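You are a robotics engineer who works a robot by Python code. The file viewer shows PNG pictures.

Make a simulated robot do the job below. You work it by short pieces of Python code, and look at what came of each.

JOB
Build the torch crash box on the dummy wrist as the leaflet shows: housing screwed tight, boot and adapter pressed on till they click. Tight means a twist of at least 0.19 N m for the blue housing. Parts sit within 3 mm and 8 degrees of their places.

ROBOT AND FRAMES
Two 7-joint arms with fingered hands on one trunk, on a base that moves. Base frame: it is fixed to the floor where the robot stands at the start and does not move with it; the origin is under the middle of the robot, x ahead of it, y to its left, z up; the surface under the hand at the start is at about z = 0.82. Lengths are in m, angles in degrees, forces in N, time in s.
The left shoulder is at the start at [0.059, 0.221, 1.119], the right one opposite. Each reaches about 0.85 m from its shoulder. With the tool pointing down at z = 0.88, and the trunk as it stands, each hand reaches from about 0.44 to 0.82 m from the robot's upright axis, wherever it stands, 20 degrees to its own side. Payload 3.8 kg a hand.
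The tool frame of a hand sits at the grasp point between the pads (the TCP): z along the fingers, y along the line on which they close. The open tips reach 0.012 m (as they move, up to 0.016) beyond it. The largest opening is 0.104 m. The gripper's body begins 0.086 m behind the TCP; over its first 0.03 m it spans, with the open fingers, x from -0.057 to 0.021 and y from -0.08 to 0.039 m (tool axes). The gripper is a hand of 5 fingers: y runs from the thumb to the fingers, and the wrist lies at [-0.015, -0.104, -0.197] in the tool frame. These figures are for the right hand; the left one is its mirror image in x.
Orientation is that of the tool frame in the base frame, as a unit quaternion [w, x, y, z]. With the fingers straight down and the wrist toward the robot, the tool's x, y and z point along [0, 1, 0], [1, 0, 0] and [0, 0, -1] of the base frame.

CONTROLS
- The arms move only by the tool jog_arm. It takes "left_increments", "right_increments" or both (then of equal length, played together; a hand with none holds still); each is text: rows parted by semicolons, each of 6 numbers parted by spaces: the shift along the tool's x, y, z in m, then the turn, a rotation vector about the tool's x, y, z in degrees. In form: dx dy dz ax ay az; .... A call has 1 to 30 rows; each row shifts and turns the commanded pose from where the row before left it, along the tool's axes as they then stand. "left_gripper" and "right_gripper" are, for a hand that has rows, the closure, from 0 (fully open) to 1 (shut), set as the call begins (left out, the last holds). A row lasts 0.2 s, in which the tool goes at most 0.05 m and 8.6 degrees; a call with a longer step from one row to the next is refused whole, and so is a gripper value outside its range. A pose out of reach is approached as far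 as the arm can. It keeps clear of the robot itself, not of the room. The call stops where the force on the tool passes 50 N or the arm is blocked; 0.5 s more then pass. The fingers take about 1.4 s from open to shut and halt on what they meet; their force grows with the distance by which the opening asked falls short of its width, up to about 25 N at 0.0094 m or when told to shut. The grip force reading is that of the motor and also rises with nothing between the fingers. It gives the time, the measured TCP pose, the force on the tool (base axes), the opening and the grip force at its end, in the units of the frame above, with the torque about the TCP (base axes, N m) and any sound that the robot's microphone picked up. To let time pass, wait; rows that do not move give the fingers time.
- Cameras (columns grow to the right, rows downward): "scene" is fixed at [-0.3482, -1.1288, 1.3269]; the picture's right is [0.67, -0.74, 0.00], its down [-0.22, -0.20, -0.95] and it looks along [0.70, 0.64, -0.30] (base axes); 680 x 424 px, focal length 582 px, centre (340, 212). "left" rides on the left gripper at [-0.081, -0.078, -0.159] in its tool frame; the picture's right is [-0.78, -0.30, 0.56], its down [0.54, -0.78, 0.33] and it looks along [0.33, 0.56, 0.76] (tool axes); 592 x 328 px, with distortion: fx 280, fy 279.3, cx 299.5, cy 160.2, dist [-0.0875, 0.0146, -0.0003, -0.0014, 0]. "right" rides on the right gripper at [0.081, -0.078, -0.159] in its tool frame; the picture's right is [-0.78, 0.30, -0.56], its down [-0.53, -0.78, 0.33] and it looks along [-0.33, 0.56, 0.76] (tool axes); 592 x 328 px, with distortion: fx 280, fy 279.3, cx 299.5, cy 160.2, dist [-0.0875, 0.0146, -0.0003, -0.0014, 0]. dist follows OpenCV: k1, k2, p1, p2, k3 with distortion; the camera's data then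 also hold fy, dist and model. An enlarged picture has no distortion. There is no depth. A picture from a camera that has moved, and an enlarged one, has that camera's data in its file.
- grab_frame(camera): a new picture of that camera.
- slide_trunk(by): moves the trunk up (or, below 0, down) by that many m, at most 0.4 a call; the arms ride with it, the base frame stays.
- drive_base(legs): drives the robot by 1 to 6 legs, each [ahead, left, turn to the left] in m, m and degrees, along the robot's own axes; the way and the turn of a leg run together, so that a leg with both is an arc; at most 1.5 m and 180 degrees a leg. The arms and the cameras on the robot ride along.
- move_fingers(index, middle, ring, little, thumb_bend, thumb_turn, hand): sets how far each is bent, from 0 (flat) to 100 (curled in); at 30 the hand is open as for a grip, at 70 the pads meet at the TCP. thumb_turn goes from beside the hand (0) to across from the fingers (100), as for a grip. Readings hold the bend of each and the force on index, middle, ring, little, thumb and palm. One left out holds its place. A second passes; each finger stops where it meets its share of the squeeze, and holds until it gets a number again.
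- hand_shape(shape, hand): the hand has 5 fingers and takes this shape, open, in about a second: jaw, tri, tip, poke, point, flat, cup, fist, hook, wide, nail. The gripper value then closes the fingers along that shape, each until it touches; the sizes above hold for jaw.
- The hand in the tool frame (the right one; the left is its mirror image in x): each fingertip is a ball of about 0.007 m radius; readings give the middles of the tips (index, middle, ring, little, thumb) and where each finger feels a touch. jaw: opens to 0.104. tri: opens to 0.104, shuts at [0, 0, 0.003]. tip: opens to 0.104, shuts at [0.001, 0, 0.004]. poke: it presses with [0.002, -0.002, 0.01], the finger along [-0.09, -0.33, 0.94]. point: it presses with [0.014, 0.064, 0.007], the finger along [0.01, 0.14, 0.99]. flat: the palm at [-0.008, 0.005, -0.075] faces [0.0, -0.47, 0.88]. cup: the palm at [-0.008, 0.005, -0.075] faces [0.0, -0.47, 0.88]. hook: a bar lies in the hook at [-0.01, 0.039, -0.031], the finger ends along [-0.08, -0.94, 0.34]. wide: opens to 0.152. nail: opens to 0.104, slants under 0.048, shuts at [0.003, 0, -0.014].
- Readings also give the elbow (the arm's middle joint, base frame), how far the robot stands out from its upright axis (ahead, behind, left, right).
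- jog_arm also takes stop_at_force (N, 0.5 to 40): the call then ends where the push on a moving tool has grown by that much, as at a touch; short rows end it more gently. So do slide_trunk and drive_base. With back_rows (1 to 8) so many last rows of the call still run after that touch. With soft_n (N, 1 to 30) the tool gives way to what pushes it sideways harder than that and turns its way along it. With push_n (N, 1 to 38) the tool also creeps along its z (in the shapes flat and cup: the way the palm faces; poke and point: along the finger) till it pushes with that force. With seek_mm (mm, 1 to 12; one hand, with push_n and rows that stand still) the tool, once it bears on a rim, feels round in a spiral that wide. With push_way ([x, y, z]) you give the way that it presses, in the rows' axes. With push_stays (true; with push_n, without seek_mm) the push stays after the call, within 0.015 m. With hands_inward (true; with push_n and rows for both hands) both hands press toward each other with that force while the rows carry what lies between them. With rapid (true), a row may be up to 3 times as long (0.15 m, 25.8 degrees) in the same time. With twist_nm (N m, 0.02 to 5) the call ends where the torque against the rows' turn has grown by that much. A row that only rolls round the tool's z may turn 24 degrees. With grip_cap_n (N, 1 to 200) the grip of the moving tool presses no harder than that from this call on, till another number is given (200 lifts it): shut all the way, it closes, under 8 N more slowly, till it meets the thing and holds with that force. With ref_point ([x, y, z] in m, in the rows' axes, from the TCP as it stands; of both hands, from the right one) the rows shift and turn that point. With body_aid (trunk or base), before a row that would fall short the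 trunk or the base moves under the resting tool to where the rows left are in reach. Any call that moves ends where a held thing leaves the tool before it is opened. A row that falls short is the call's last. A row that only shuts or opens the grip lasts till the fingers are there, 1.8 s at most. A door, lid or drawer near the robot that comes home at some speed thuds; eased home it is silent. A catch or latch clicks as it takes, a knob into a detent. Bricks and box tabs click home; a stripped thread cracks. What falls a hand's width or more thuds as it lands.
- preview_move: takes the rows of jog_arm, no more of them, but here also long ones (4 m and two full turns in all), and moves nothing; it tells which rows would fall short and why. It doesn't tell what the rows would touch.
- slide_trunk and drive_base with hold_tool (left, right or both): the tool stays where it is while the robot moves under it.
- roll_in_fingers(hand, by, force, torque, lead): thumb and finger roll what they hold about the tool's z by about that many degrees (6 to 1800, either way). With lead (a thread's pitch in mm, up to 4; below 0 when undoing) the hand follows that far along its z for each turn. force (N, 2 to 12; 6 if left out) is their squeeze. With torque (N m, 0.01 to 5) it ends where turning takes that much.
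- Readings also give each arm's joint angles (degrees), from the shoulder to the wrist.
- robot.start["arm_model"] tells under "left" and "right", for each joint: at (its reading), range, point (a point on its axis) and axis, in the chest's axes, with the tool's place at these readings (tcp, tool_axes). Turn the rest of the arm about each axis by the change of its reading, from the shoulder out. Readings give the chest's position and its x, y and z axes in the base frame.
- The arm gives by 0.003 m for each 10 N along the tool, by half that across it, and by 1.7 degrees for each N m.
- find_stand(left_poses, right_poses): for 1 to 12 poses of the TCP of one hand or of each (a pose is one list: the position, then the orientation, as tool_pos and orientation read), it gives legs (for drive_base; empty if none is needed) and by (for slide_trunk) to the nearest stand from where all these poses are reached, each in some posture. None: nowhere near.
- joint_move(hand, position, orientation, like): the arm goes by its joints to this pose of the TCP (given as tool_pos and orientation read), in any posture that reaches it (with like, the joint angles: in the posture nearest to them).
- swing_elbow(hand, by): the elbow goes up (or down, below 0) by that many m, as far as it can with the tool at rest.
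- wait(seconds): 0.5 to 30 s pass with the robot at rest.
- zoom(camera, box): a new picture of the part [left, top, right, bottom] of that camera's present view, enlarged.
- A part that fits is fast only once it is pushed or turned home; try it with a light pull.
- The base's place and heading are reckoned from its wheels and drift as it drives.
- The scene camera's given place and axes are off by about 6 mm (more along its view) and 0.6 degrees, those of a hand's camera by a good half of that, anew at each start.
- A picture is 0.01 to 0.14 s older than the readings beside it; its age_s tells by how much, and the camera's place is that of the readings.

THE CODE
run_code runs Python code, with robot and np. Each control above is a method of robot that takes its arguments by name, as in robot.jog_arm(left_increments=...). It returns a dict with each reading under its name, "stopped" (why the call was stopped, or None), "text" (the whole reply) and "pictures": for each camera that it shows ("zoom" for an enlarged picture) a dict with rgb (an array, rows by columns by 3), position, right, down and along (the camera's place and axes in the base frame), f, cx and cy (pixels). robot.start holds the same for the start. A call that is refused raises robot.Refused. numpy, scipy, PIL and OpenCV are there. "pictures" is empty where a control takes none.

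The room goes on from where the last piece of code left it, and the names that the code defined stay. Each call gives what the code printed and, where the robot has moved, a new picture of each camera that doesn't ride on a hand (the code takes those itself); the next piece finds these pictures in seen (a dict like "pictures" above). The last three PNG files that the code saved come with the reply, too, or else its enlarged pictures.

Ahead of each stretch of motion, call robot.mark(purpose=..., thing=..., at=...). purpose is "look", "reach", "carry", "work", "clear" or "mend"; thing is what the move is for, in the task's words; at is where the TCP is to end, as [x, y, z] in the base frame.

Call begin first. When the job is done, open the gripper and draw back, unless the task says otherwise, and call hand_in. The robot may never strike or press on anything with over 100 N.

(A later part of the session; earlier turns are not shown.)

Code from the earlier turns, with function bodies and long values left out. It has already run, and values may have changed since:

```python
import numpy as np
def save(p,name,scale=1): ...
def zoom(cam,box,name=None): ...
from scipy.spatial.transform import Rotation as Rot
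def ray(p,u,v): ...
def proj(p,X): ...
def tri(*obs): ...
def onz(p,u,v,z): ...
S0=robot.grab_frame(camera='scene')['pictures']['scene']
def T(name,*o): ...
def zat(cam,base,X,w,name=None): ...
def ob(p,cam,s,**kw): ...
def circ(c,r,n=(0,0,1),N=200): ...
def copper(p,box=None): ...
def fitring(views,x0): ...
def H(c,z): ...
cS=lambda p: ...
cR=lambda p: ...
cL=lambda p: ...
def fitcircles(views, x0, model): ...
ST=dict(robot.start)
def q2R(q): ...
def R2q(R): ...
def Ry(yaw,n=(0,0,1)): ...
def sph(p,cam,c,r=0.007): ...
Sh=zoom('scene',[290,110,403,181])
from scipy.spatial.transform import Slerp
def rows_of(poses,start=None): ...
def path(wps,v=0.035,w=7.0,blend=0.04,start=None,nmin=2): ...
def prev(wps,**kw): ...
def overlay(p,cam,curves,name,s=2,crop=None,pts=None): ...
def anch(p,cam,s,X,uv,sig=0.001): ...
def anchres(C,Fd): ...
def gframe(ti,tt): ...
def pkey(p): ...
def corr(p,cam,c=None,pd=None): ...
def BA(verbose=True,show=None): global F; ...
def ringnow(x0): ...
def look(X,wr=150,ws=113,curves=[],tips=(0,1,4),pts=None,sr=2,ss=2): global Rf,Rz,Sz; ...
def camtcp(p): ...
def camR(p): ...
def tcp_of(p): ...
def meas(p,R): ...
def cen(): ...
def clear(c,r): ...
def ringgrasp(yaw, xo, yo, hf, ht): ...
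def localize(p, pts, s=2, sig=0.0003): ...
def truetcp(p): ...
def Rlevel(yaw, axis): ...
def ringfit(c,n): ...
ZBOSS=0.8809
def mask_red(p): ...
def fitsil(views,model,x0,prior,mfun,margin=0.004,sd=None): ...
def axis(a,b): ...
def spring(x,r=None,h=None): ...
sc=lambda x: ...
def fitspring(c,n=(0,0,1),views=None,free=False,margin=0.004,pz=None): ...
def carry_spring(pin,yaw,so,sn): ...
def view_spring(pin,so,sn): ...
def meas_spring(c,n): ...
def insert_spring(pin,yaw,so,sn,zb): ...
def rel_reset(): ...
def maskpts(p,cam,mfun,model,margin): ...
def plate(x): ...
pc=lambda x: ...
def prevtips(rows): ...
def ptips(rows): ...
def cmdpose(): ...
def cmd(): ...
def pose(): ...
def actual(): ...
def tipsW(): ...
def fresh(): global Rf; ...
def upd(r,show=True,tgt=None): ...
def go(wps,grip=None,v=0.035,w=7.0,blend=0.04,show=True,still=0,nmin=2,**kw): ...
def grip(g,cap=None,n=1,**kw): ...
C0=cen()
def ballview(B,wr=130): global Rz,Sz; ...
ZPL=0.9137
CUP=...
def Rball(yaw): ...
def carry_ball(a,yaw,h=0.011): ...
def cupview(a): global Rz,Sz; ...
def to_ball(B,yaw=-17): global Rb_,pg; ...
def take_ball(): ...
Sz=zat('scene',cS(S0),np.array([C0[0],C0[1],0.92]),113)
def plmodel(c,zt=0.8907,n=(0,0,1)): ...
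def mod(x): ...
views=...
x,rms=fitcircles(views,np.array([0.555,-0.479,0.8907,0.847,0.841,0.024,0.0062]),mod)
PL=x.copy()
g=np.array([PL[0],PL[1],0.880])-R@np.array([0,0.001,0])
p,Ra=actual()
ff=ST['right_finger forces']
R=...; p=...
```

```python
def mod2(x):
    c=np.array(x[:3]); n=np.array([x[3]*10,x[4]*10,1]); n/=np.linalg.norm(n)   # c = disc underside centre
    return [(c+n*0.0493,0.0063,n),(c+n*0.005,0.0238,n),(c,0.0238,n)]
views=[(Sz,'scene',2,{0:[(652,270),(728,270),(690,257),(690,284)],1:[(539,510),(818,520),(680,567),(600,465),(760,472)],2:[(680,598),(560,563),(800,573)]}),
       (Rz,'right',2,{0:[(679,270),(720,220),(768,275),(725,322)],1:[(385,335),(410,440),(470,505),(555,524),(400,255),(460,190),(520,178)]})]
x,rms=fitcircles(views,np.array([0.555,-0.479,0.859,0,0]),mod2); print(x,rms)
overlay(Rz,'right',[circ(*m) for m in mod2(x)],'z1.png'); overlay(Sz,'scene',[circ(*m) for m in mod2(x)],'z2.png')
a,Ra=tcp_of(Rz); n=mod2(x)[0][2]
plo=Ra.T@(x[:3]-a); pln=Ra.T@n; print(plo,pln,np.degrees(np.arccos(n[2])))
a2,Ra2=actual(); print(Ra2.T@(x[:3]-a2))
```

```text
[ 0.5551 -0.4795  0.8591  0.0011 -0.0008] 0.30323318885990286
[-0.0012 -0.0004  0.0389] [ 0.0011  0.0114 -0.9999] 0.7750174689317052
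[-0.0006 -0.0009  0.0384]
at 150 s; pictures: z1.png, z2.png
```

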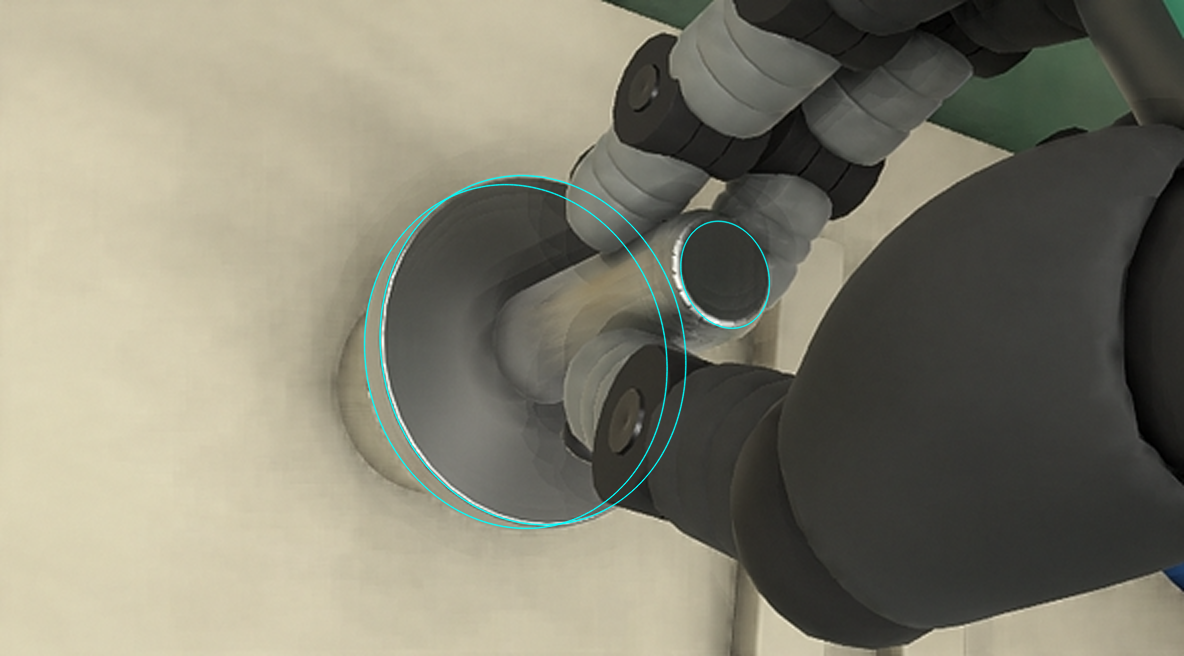

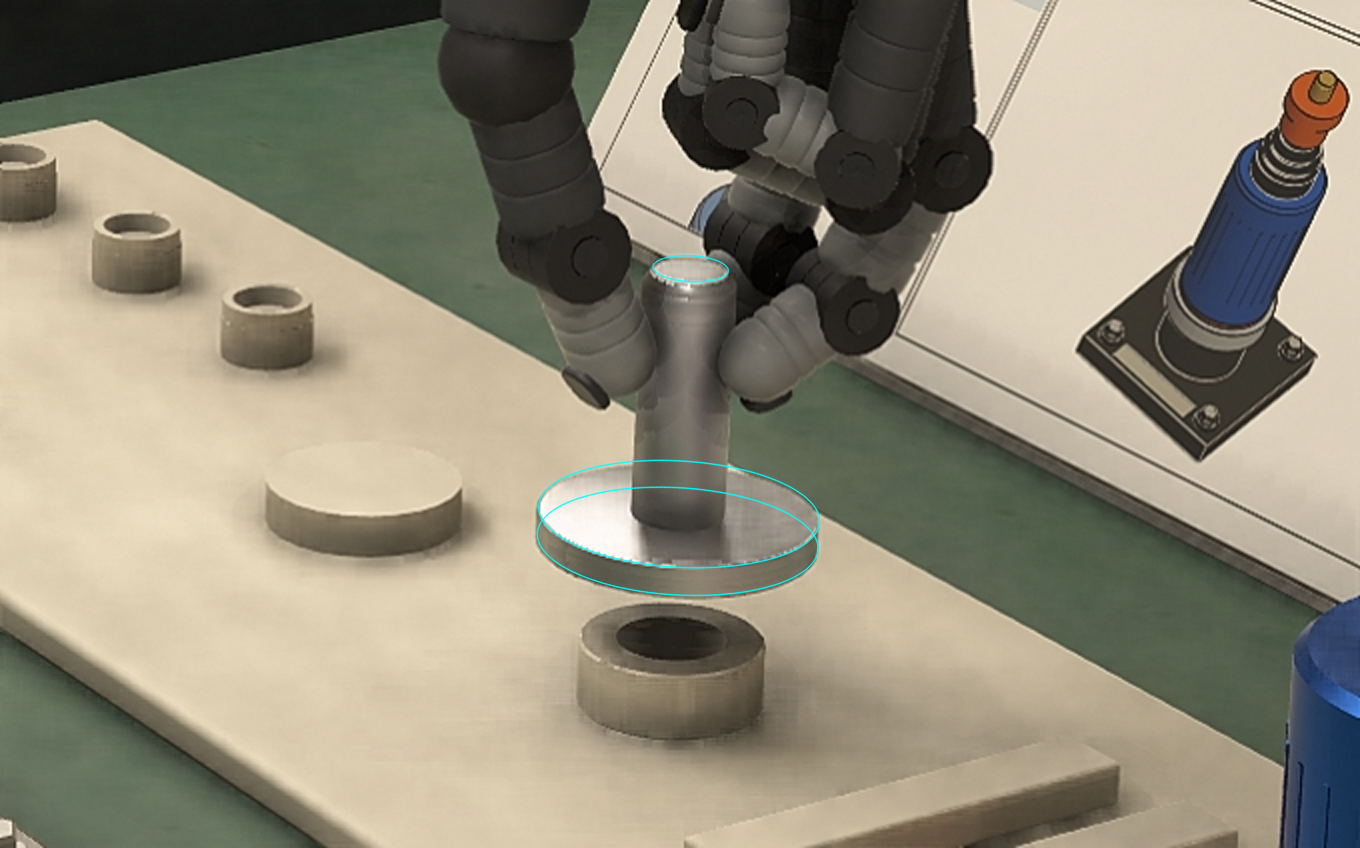

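```python
plo=np.array([-0.0009,-0.0006,0.0387]); CC=np.mean(list(CUP.values()),0); print(CC)
Rp=Rlevel(-32,pln); pp=np.array([CC[0],CC[1],0.9277+0.014])-Rp@plo
p,R=cmd(); d=p-pp; d[2]=0; d/=np.linalg.norm(d)
go([(p+[0,0,0.05],R),(pp+d*0.07+[0,0,0.018],Rp),(pp+[0,0,0.012],Rp),(pp,Rp)],v=0.02,blend=0.025)
def plview():
    a,Ra=actual(); c=a+Ra@plo; n=Ra@pln
    cv=[circ(c+n*0.0493,0.0063,n),circ(c+n*0.005,0.0238,n),circ(c,0.0238,n),circ(np.array([CC[0],CC[1],ZPL]),0.0245),circ(np.array([C0[0],C0[1],ZBOSS]),0.0255)]
    look(c,wr=220,curves=cv,tips=(),pts=[F[k] for k in('pinA','pinB','pinC','boltF','boltL','labA')]); print('disc',c,n)
plview()
```

```text
[ 0.3953 -0.3869  0.9207]
t 153.9 stop None cmd [ 0.3959 -0.3863  0.9804] err [ 1.2  0.8 -1.3] yaw -32.1 z [ 0.009 -0.001] F [0.5, 0.5, -1.9] T [0.05, -0.01, 0.02] w 0.0059 ff [4.4, 2.5, 0.0, 0.1, 5.7, 0.0] J [104.9, 103.3, -82.0, 139.2, 64.5, -84.6, 67.5]
  >> ['roll: [40.0, -170.0]'] [[0.0061, 0.0058, 0.0046], [-0.0057, 0.0059, 0.0031], None, None, [0.0008, -0.0071, 0.0033]]
disc [ 0.3965 -0.386   0.9404] [ 0.0017 -0.0043  1.    ]
at 154 s; pictures: scene, z1.png, z2.png
```

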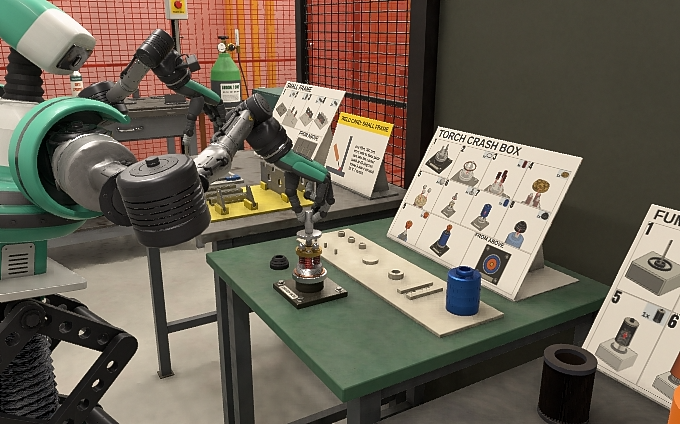

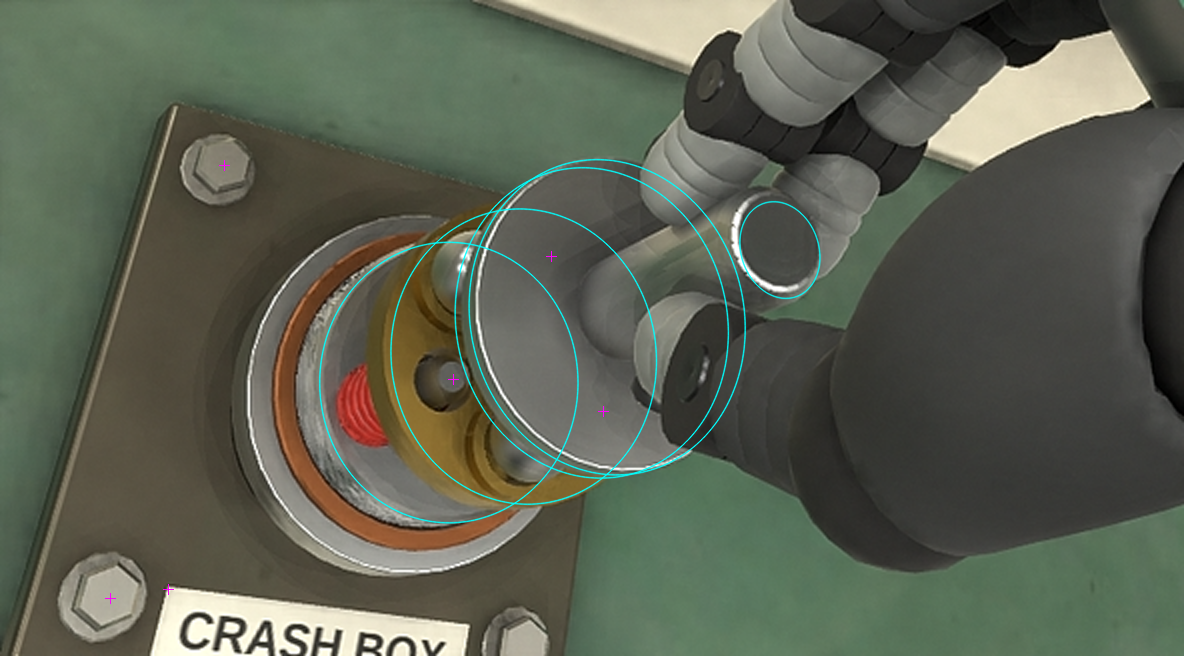

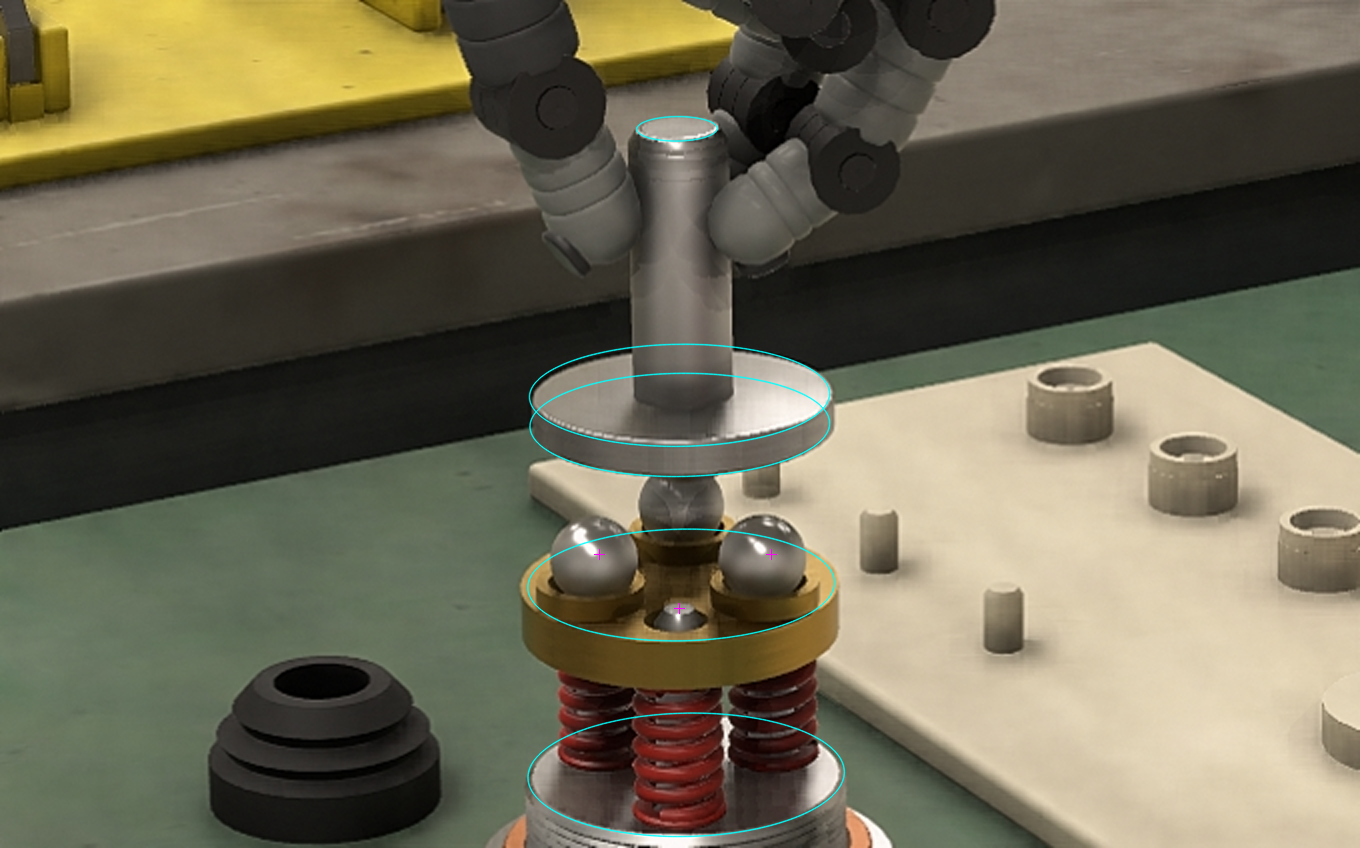

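```python
d=localize(Rz,{'boltF':(221,167),'boltL':(105,598),'labA':(167,587),'pinA':(452,378)}); print(d)
views=[(Sz,'scene',2,{0:[(637,129),(718,129),(678,117),(678,141)],1:[(533,398),(832,398),(682,442),(600,357),(765,355)],2:[(682,474),(560,452),(810,452)]}),
       (Rz,'right',2,{0:[(739,238),(772,196),(819,248),(785,290)],1:[(477,310),(500,400),(560,455),(630,469),(490,228),(540,178)]})]
x,rms=fitcircles(views,np.array([0.396,-0.386,0.94,0,0]),mod2); print(x,rms)
a,Ra=truetcp(Rz); n=mod2(x)[0][2]; print(a,cmd()[0],Ra.T@(x[:3]-a),Ra.T@n)
overlay(Rz,'right',[circ(*m) for m in mod2(x)]+[circ(np.array([CC[0],CC[1],ZPL]),0.025)],'z1.png',pts=[F[k] for k in('pinA','pinB','pinC','boltF','boltL','labA')])
```

```text
[-0.0003 -0.0003  0.0003 -0.0011 -0.0003 -0.0003]
[ 0.3963 -0.3873  0.9407  0.0016  0.0016] 0.2891158383840403
[ 0.3974 -0.386   0.9797] [ 0.3959 -0.3863  0.9804] [-0.0018 -0.0006  0.0391] [ 0.0254  0.0138 -0.9996]
at 154 s; pictures: z1.png
```

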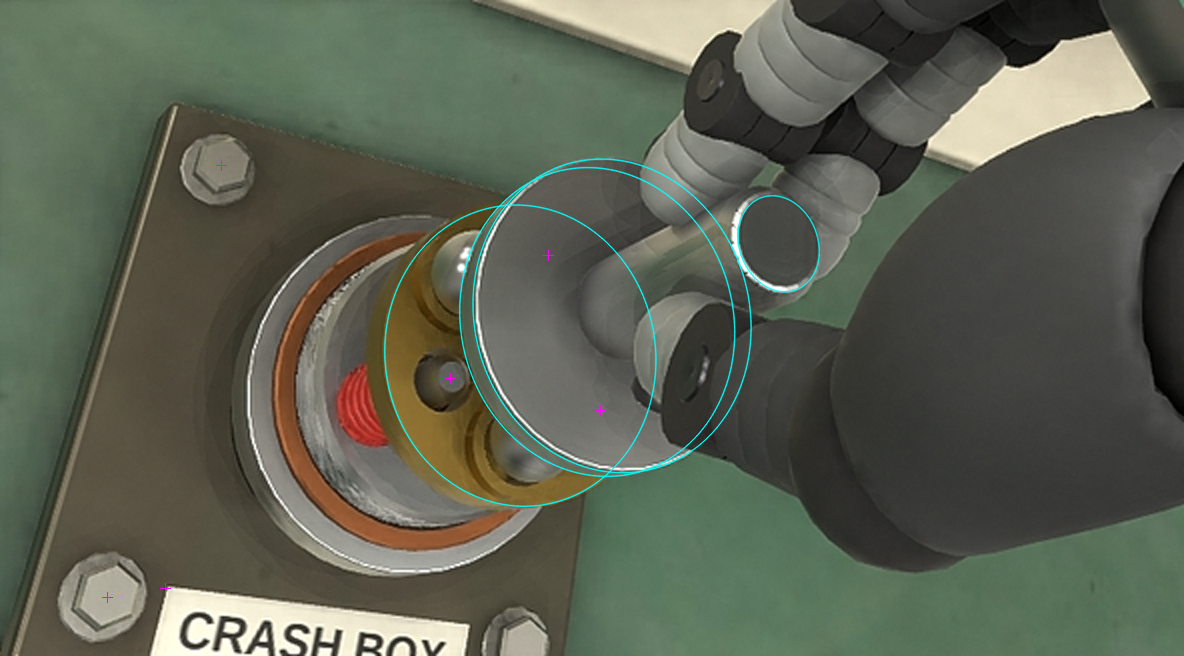

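```python
plo=np.array([-0.0016,-0.0006,0.039]); pln=np.array([0.02,0.0138,-0.9997])
Rp=Rlevel(-32,pln); pp=np.array([CC[0]-0.0003,CC[1],0.9277])-Rp@plo
p,R=cmd(); print(pp-p)
ps=[(p+(pp-p)*np.array([1,1,0])*min(1,(i+1)/3)+[0,0,(pp[2]-p[2])*f],Slerp([0,1],Rot.from_matrix([R,Rp]))(min(1,(i+1)/3)).as_matrix()) for i,f in enumerate([0.12,0.32,0.52,0.68,0.8,0.88,0.95,1.0,1.04])]
upd(robot.jog_arm(right_increments=rows_of(ps),stop_at_force=2.5),True,ps[-1])
plview()
```

```text
[-0.0004  0.     -0.0137]
t 156.2 stop None cmd [ 0.3955 -0.3862  0.9662] err [0.4 0.5 1.2] yaw -32.0 z [0.022 0.011] F [0.5, 0.5, -0.1] T [0.0, 0.0, -0.01] w 0.006 ff [4.4, 2.7, 0.0, 0.1, 6.0, 0.0] J [103.5, 104.9, -83.5, 140.1, 62.7, -81.4, 68.6]
  >> ['roll: [50.0, -230.0]'] [[0.0065, 0.0057, 0.0059], [-0.0052, 0.0062, 0.003], None, None, [0.0003, -0.0071, 0.0024]]
disc [ 0.3954 -0.3864  0.9283] [ 0.0001 -0.0017  1.    ]
at 156 s; pictures: scene, z1.png, z2.png
```

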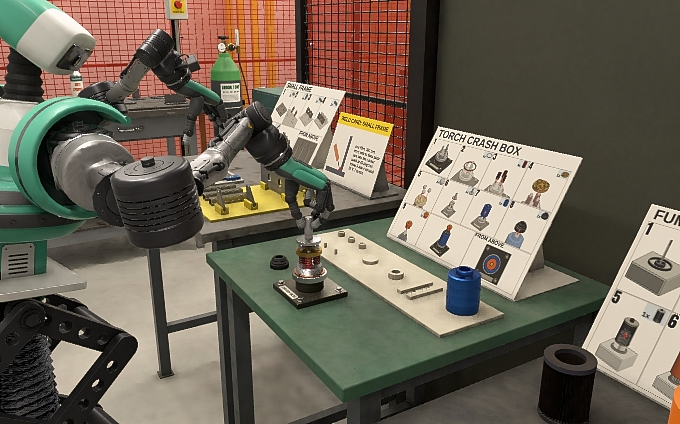

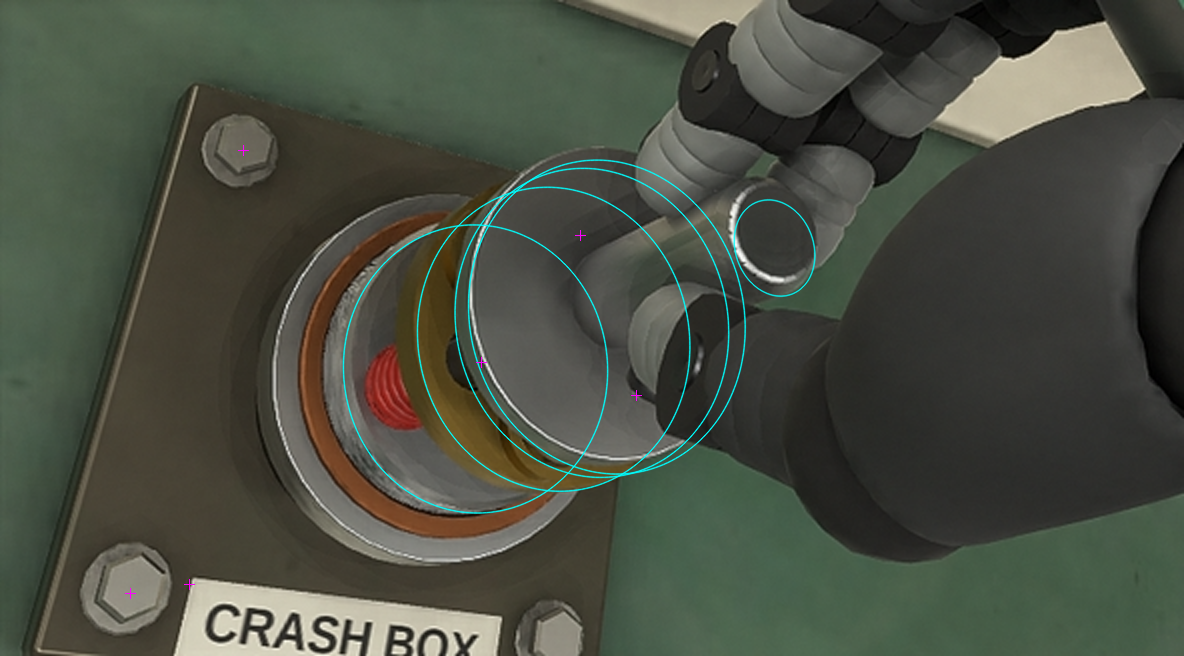

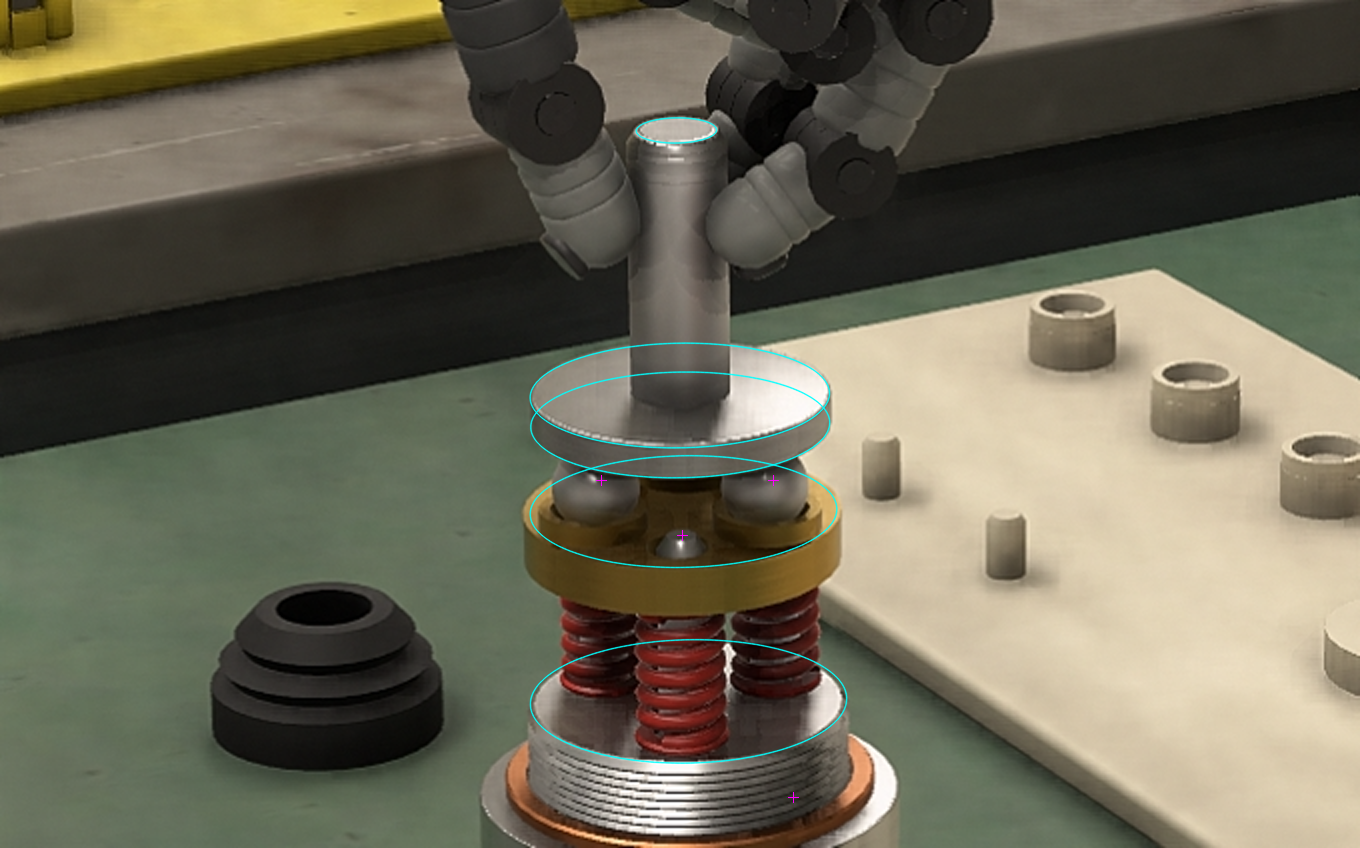

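```python
d=localize(Rz,{'boltF':(243,149),'boltL':(128,589),'labA':(191,578)}); print(d)
views=[(Sz,'scene',2,{0:[(636,131),(718,131),(677,118),(677,144)],1:[(531,398),(831,398),(682,444),(600,354),(765,352)],2:[(682,476),(560,453),(810,453)]}),
       (Rz,'right',2,{0:[(735,228),(765,185),(814,240),(780,280)],1:[(471,300),(495,390),(555,445),(620,459),(484,218),(535,166)]})]
x,rms=fitcircles(views,np.array([0.396,-0.386,0.928,0,0]),mod2); print(x,rms,CC,C0)
overlay(Rz,'right',[circ(*m) for m in mod2(x)]+[circ(np.array([CC[0],CC[1],ZPL]),0.025)],'z1.png',pts=[F[k] for k in('pinA','pinB','pinC','boltF','boltL','labA')])
```

```text
[-0.0007  0.0001  0.0005  0.0003  0.0006  0.0001]
[ 0.3963 -0.3866  0.9283  0.0007 -0.0003] 0.42322204817235304 [ 0.3953 -0.3869  0.9207] [ 0.3955 -0.3872  0.9157]
at 156 s; pictures: z1.png
```

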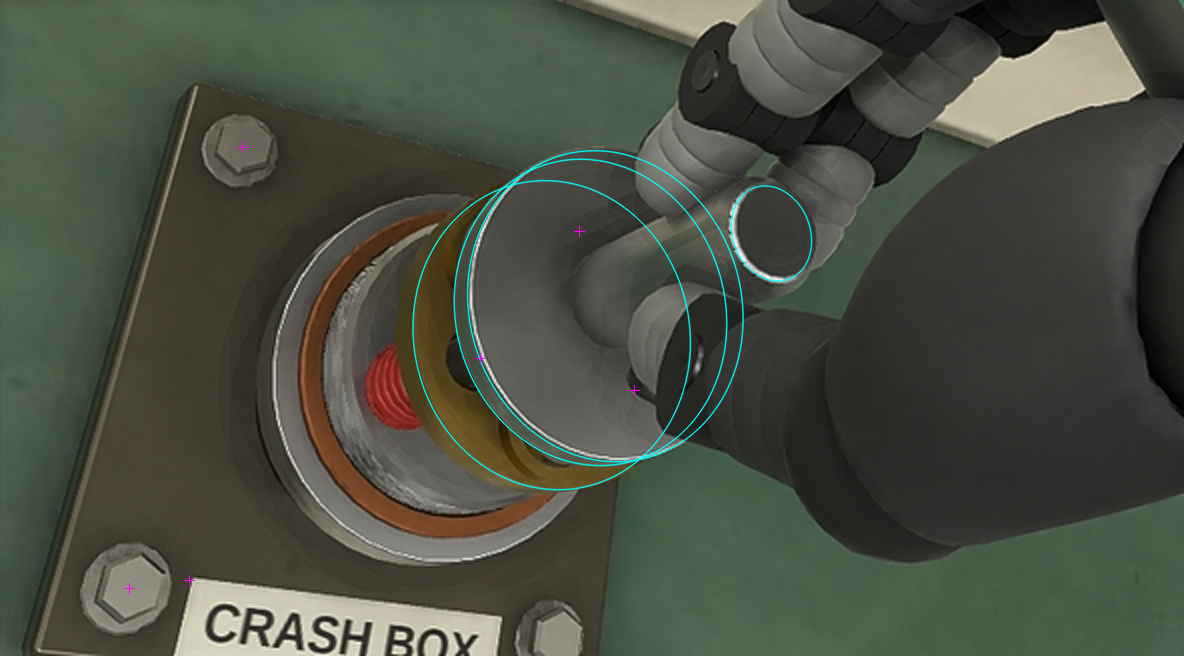

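```python
am=robot.start['arm_model']['right']
print(am)
print(ST['text'])
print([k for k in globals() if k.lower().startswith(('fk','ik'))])
```

```text
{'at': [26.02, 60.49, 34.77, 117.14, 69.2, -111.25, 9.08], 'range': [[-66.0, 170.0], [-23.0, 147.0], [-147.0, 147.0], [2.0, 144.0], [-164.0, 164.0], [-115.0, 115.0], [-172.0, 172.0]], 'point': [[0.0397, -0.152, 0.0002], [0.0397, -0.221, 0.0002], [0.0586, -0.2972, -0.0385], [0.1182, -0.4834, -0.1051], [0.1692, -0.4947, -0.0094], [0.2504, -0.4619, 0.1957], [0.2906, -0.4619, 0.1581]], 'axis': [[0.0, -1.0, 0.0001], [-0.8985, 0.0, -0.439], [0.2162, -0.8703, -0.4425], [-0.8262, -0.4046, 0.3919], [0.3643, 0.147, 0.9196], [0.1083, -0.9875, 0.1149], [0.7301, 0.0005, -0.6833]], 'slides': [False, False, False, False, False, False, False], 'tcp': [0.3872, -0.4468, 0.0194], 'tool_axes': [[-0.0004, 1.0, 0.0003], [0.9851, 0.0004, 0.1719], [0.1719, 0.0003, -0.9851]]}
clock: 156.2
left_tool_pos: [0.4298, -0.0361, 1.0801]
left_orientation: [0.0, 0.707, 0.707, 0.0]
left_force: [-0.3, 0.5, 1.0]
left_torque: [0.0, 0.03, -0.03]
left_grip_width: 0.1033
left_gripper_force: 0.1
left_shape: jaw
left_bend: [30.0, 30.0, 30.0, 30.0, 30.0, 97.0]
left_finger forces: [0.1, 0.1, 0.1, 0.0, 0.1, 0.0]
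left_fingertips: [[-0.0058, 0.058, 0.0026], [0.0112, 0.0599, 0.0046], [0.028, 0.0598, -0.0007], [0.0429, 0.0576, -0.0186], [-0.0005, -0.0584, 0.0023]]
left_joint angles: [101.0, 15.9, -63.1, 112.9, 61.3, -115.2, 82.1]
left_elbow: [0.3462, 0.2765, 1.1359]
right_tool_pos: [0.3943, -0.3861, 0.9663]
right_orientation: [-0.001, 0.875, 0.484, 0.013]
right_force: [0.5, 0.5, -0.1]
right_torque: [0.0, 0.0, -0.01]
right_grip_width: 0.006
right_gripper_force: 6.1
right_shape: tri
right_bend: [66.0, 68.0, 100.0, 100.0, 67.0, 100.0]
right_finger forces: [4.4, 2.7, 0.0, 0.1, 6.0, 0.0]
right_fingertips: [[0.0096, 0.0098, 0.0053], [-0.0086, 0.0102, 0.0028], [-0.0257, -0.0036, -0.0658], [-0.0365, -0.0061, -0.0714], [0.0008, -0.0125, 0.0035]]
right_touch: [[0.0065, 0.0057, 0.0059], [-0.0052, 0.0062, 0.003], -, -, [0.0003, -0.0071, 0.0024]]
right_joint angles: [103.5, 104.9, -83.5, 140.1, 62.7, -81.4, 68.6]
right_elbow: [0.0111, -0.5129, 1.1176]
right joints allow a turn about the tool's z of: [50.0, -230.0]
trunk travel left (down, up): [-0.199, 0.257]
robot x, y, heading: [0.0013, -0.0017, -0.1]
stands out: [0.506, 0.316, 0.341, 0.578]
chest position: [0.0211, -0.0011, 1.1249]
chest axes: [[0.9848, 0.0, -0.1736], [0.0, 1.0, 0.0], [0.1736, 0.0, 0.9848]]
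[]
at 156 s; pictures: none, as the robot has not moved
```

```python
def pv(wps,start=None):
    # long rows preview through given poses
    p,R=cmd(); rows=[]
    for q,Q in wps:
        q=np.array(q,float); d=R.T@(q-p); w=np.degrees(Rot.from_matrix(R.T@Q).as_rotvec()); rows.append(' '.join('%.5f'%v for v in list(d)+list(w))); p,R=q,Q
    r=robot.preview_move(right_increments='; '.join(rows)); return r
def FK(q,chest=None):
    P=np.array(am['point']); A=np.array(am['axis']); T=np.eye(4)
    for i in range(7):
        Ri=Rot.from_rotvec(A[i]/np.linalg.norm(A[i])*np.radians(q[i]-am['at'][i])).as_matrix(); Ti=np.eye(4); Ti[:3,:3]=Ri; Ti[:3,3]=P[i]-Ri@P[i]; T=T@Ti
    T0=np.eye(4); T0[:3,:3]=np.array(am['tool_axes']).T; T0[:3,3]=am['tcp']
    cp,ca=chest if chest else (np.array(ST['chest position']),np.array(ST['chest axes']).T)
    Cc=np.eye(4); Cc[:3,:3]=ca; Cc[:3,3]=cp
    return Cc@T@T0
print(FK(ST['right_joint angles'])[:3,3],ST['right_tool_pos'])
c=[0.3955,-0.387]
for z in (1.06,):
  for y in (-70,-50,-32,0,20,40):
    r=pv([([c[0],c[1],1.0],Ry(-32)),([c[0]+0.05,c[1]-0.1,z],Ry(y)),([c[0],c[1],z],Ry(y)),([c[0],c[1],0.935],Ry(y))]); print(z,y,r['text'][:400].replace('\n',' | '))
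```

```text
[ 0.3955 -0.3867  0.9668] [0.3943, -0.3861, 0.9663]
1.06 -70 every row is in reach | right fingertips at the last pose, as now bent (base frame): [[0.408, -0.392, 0.93], [0.391, -0.399, 0.932], [0.372, -0.391, 1.001], [0.36, -0.394, 1.006], [0.393, -0.374, 0.932]]
1.06 -50 every row is in reach | right fingertips at the last pose, as now bent (base frame): [[0.409, -0.388, 0.93], [0.396, -0.4, 0.932], [0.375, -0.4, 1.001], [0.364, -0.406, 1.006], [0.389, -0.376, 0.932]]
1.06 -32 every row is in reach | right fingertips at the last pose, as now bent (base frame): [[0.409, -0.384, 0.93], [0.4, -0.4, 0.932], [0.38, -0.406, 1.001], [0.372, -0.415, 1.006], [0.386, -0.379, 0.932]]
1.06 0 every row is in reach | right fingertips at the last pose, as now bent (base frame): [[0.406, -0.378, 0.93], [0.407, -0.396, 0.932], [0.393, -0.412, 1.001], [0.391, -0.424, 1.006], [0.384, -0.386, 0.932]]
1.06 20 every row is in reach | right fingertips at the last pose, as now bent (base frame): [[0.402, -0.375, 0.93], [0.409, -0.392, 0.932], [0.401, -0.412, 1.001], [0.404, -0.424, 1.006], [0.384, -0.39, 0.932]]
1.06 40 every row is in reach | right fingertips at the last pose, as now bent (base frame): [[0.398, -0.374, 0.93], [0.41, -0.387, 0.932], [0.41, -0.408, 1.001], [0.416, -0.419, 1.006], [0.386, -0.394, 0.932]]
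at 156 s; pictures: scene
```

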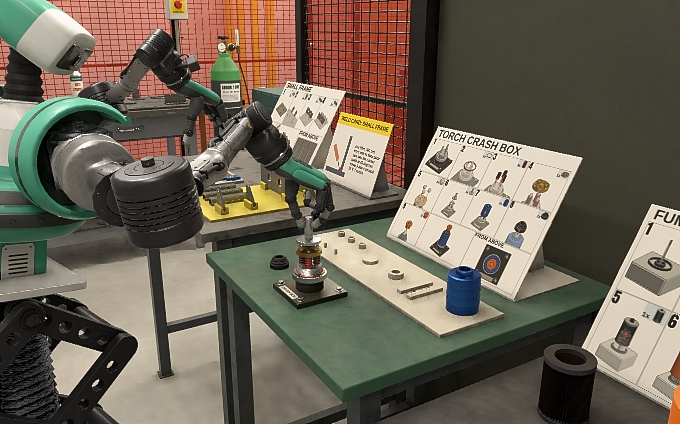

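```python
p,R=cmd()
robot.mark(purpose='clear',thing='plunger',at=[float(v) for v in p+[0,0,0.035]])
grip(0.72)
go([(p+[0,0,0.035],R)],v=0.012)
Sz=zat('scene',cS(S0),np.array([C0[0],C0[1],0.93]),113); overlay(Sz,'scene',[circ(*m) for m in mod2([CC[0],CC[1],0.9277,0,0])],'z2.png')
SPL=Sz
def hmodel(c,n=(0,0,1)):
    n=np.array(n,float); n/=np.linalg.norm(n); c=np.array(c,float)
    return [(c,0.030,n),(c+n*0.0685,0.030,n),(c+n*0.0788,0.0104,n),(c+n*0.0788,0.0145,n)]
Sh=zat('scene',cS(S0),np.array([0.523,-0.654,0.868]),113); overlay(Sh,'scene',[circ(*m) for m in hmodel([0.523,-0.654,0.8287])],'z1.png')
```

```text
t 158.1 stop None cmd [ 0.3955 -0.3862  0.9662] err [0.5 0.7 0.1] yaw -32.0 z [0.023 0.015] F [-0.4, -0.1, -0.8] T [-0.01, -0.01, 0.02] w 0.0318 ff [0.0, 0.1, 0.0, 0.0, 0.1, 0.0] J [103.5, 104.8, -83.5, 140.0, 62.7, -81.3, 68.6]
  >> ['roll: [50.0, -230.0]'] None
  tips [[0.0092, 0.0222, 0.0032], [-0.0093, 0.0209, 0.0031], [0.0008, -0.0235, 0.0021]]
t 159.4 stop None cmd [ 0.3955 -0.3862  1.0012] err [2.  0.7 1. ] yaw -32.1 z [0.023 0.012] F [-0.4, 0.8, 0.0] T [0.02, 0.02, 0.04] w 0.0318 ff [0.0, 0.0, 0.0, 0.0, 0.0, 0.0] J [105.9, 102.9, -78.3, 138.2, 68.1, -86.5, 66.2]
  >> ['roll: [40.0, -230.0]'] None
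Traceback (most recent call last):
  File "code105", line 5, in <module>
    Sz=zat('scene',cS(S0),np.array([C0[0],C0[1],0.93]),113); overlay(Sz,'scene',[circ(*m) for m in mod2([CC[0],CC[1],0.9277,0,0])],'z2.png')
                                                                                                   ~~~~^^^^^^^^^^^^^^^^^^^^^^^^^^
  File "code98", line 2, in mod2
    c=np.array(x[:3]); n=np.array([x[3]*10,x[4]*10,1]); n/=np.linalg.norm(n)   # c = disc underside centre
                                                        ^^^^^^^^^^^^^^^^^^^^
numpy._core._exceptions._UFuncOutputCastingError: Cannot cast ufunc 'divide' output from dtype('float64') to dtype('int64') with casting rule 'same_kind'
at 159 s; pictures: scene, 484_zoom.png
```

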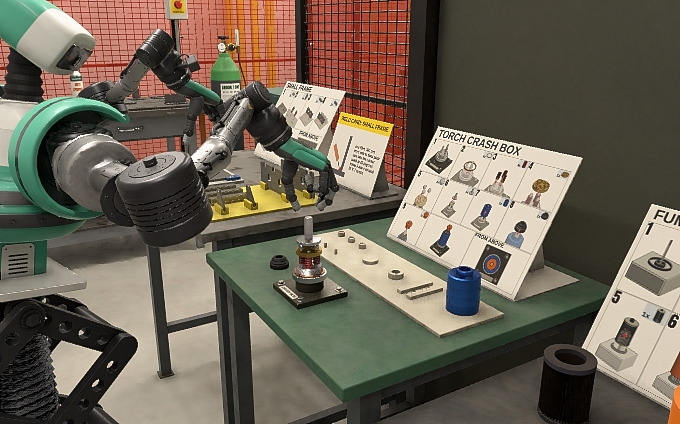

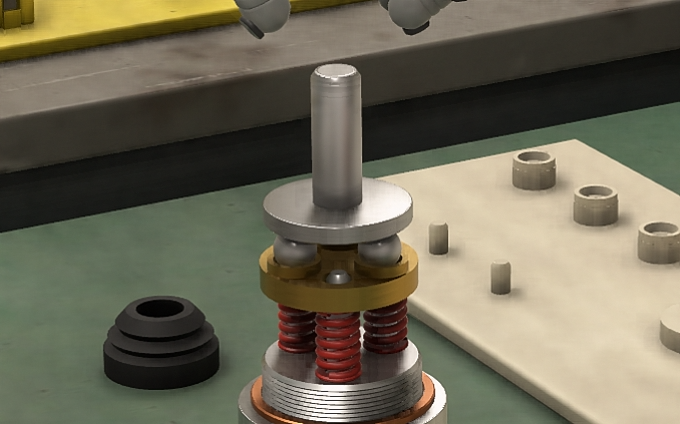

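```python
cv=[circ(*m) for m in mod2([CC[0],CC[1],0.9277,0.,0.])]+[circ(np.array([CC[0],CC[1],ZPL]),0.025)]
look(np.array([C0[0],C0[1],0.935]),wr=200,curves=cv,tips=(),pts=[F[k] for k in('pinA','pinC','boltF','boltL','labA')])
SPL,RPL=Sz,Rz
def hmodel(c,n=(0,0,1)):
    n=np.array(n,float); n/=np.linalg.norm(n); c=np.array(c,float)
    return [(c,0.030,n),(c+n*0.0685,0.030,n),(c+n*0.0788,0.0104,n),(c+n*0.0788,0.0145,n)]
Sh=zat('scene',cS(S0),np.array([0.523,-0.654,0.868]),113); overlay(Sh,'scene',[circ(*m) for m in hmodel([0.523,-0.654,0.8287])],'z3.png')
```

```text
at 159 s; pictures: z1.png, z2.png, z3.png
```

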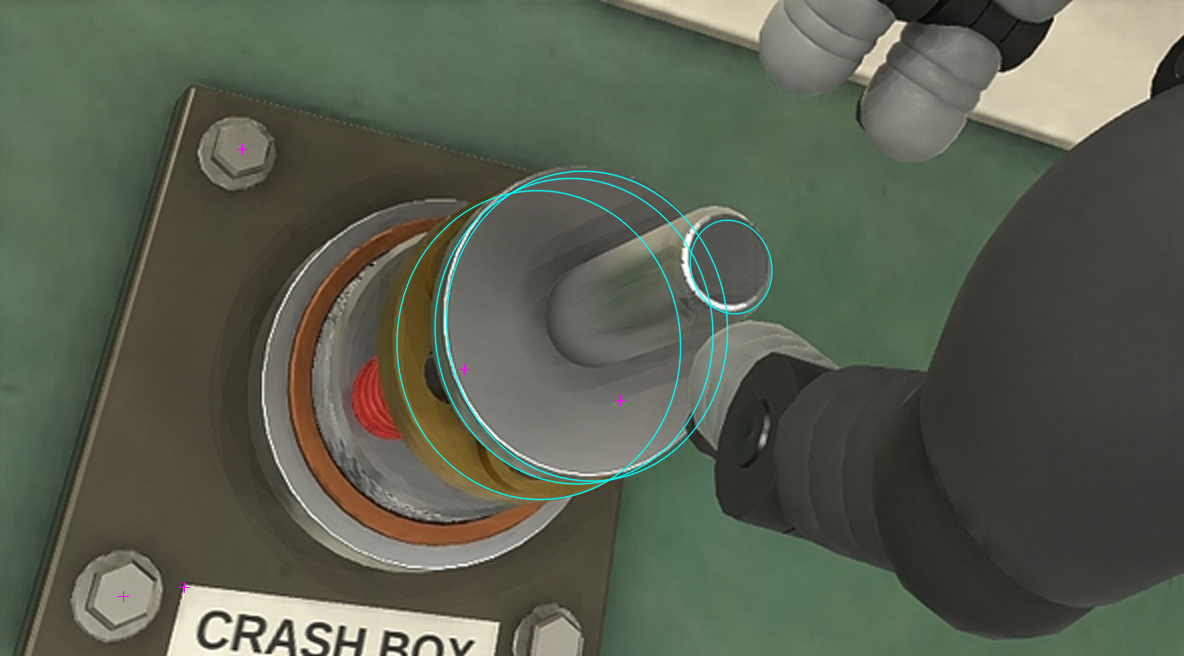

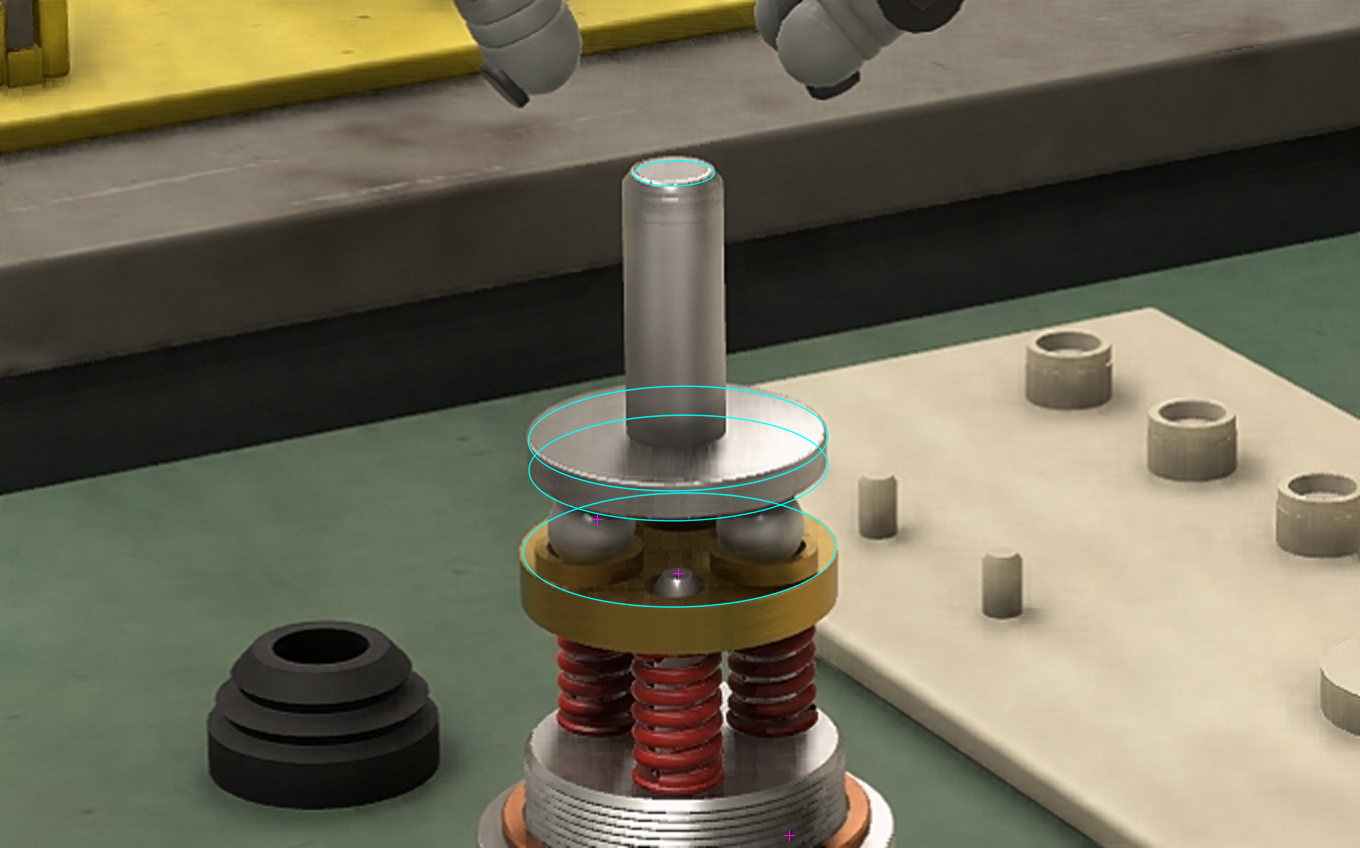

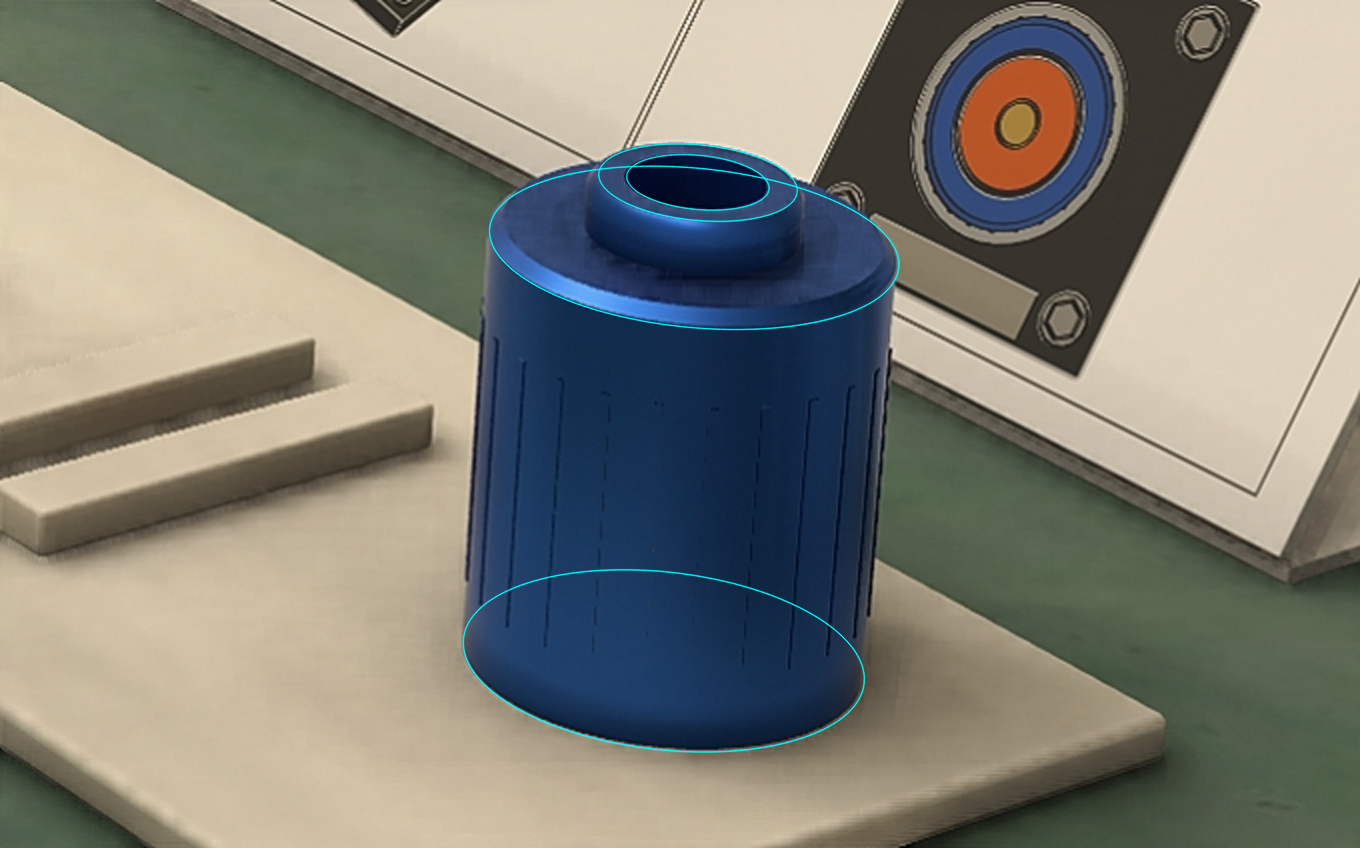

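```python
HC=np.array([0.523,-0.654,0.8287]); R=Ry(-35)
robot.mark(purpose='reach',thing='blue housing',at=[0.523,-0.654,0.891])
p,_=cmd()
go([(np.array([0.47,-0.54,1.0]),R),(np.array([0.523,-0.654,0.965]),R),(np.array([0.523,-0.654,0.925]),R)],grip=0.2,v=0.035,blend=0.04)
look(HC+[0,0,0.06],wr=260,ws=130,curves=[circ(*m) for m in hmodel(HC)])
print(ST['right_fingertips'])
```

```text
t 162.2 stop None cmd [ 0.523 -0.654  0.925] err [ 1.1 -0.4  0.9] yaw -35.1 z [0.    0.004] F [0.6, -0.9, -0.5] T [0.01, 0.01, -0.03] w 0.0815 ff [0.0, 0.0, 0.1, 0.1, 0.0, 0.1] J [91.7, 84.8, -79.9, 72.7, 73.1, -57.9, 27.4]
  >> ['roll: [90.0, -60.0]'] None
[[0.0083, 0.0485, 0.0036], [-0.0086, 0.048, 0.0039], [-0.0252, -0.0063, -0.0557], [-0.0356, -0.0085, -0.062], [0.0004, -0.05, 0.003]]
at 162 s; pictures: scene, z1.png, z2.png
```

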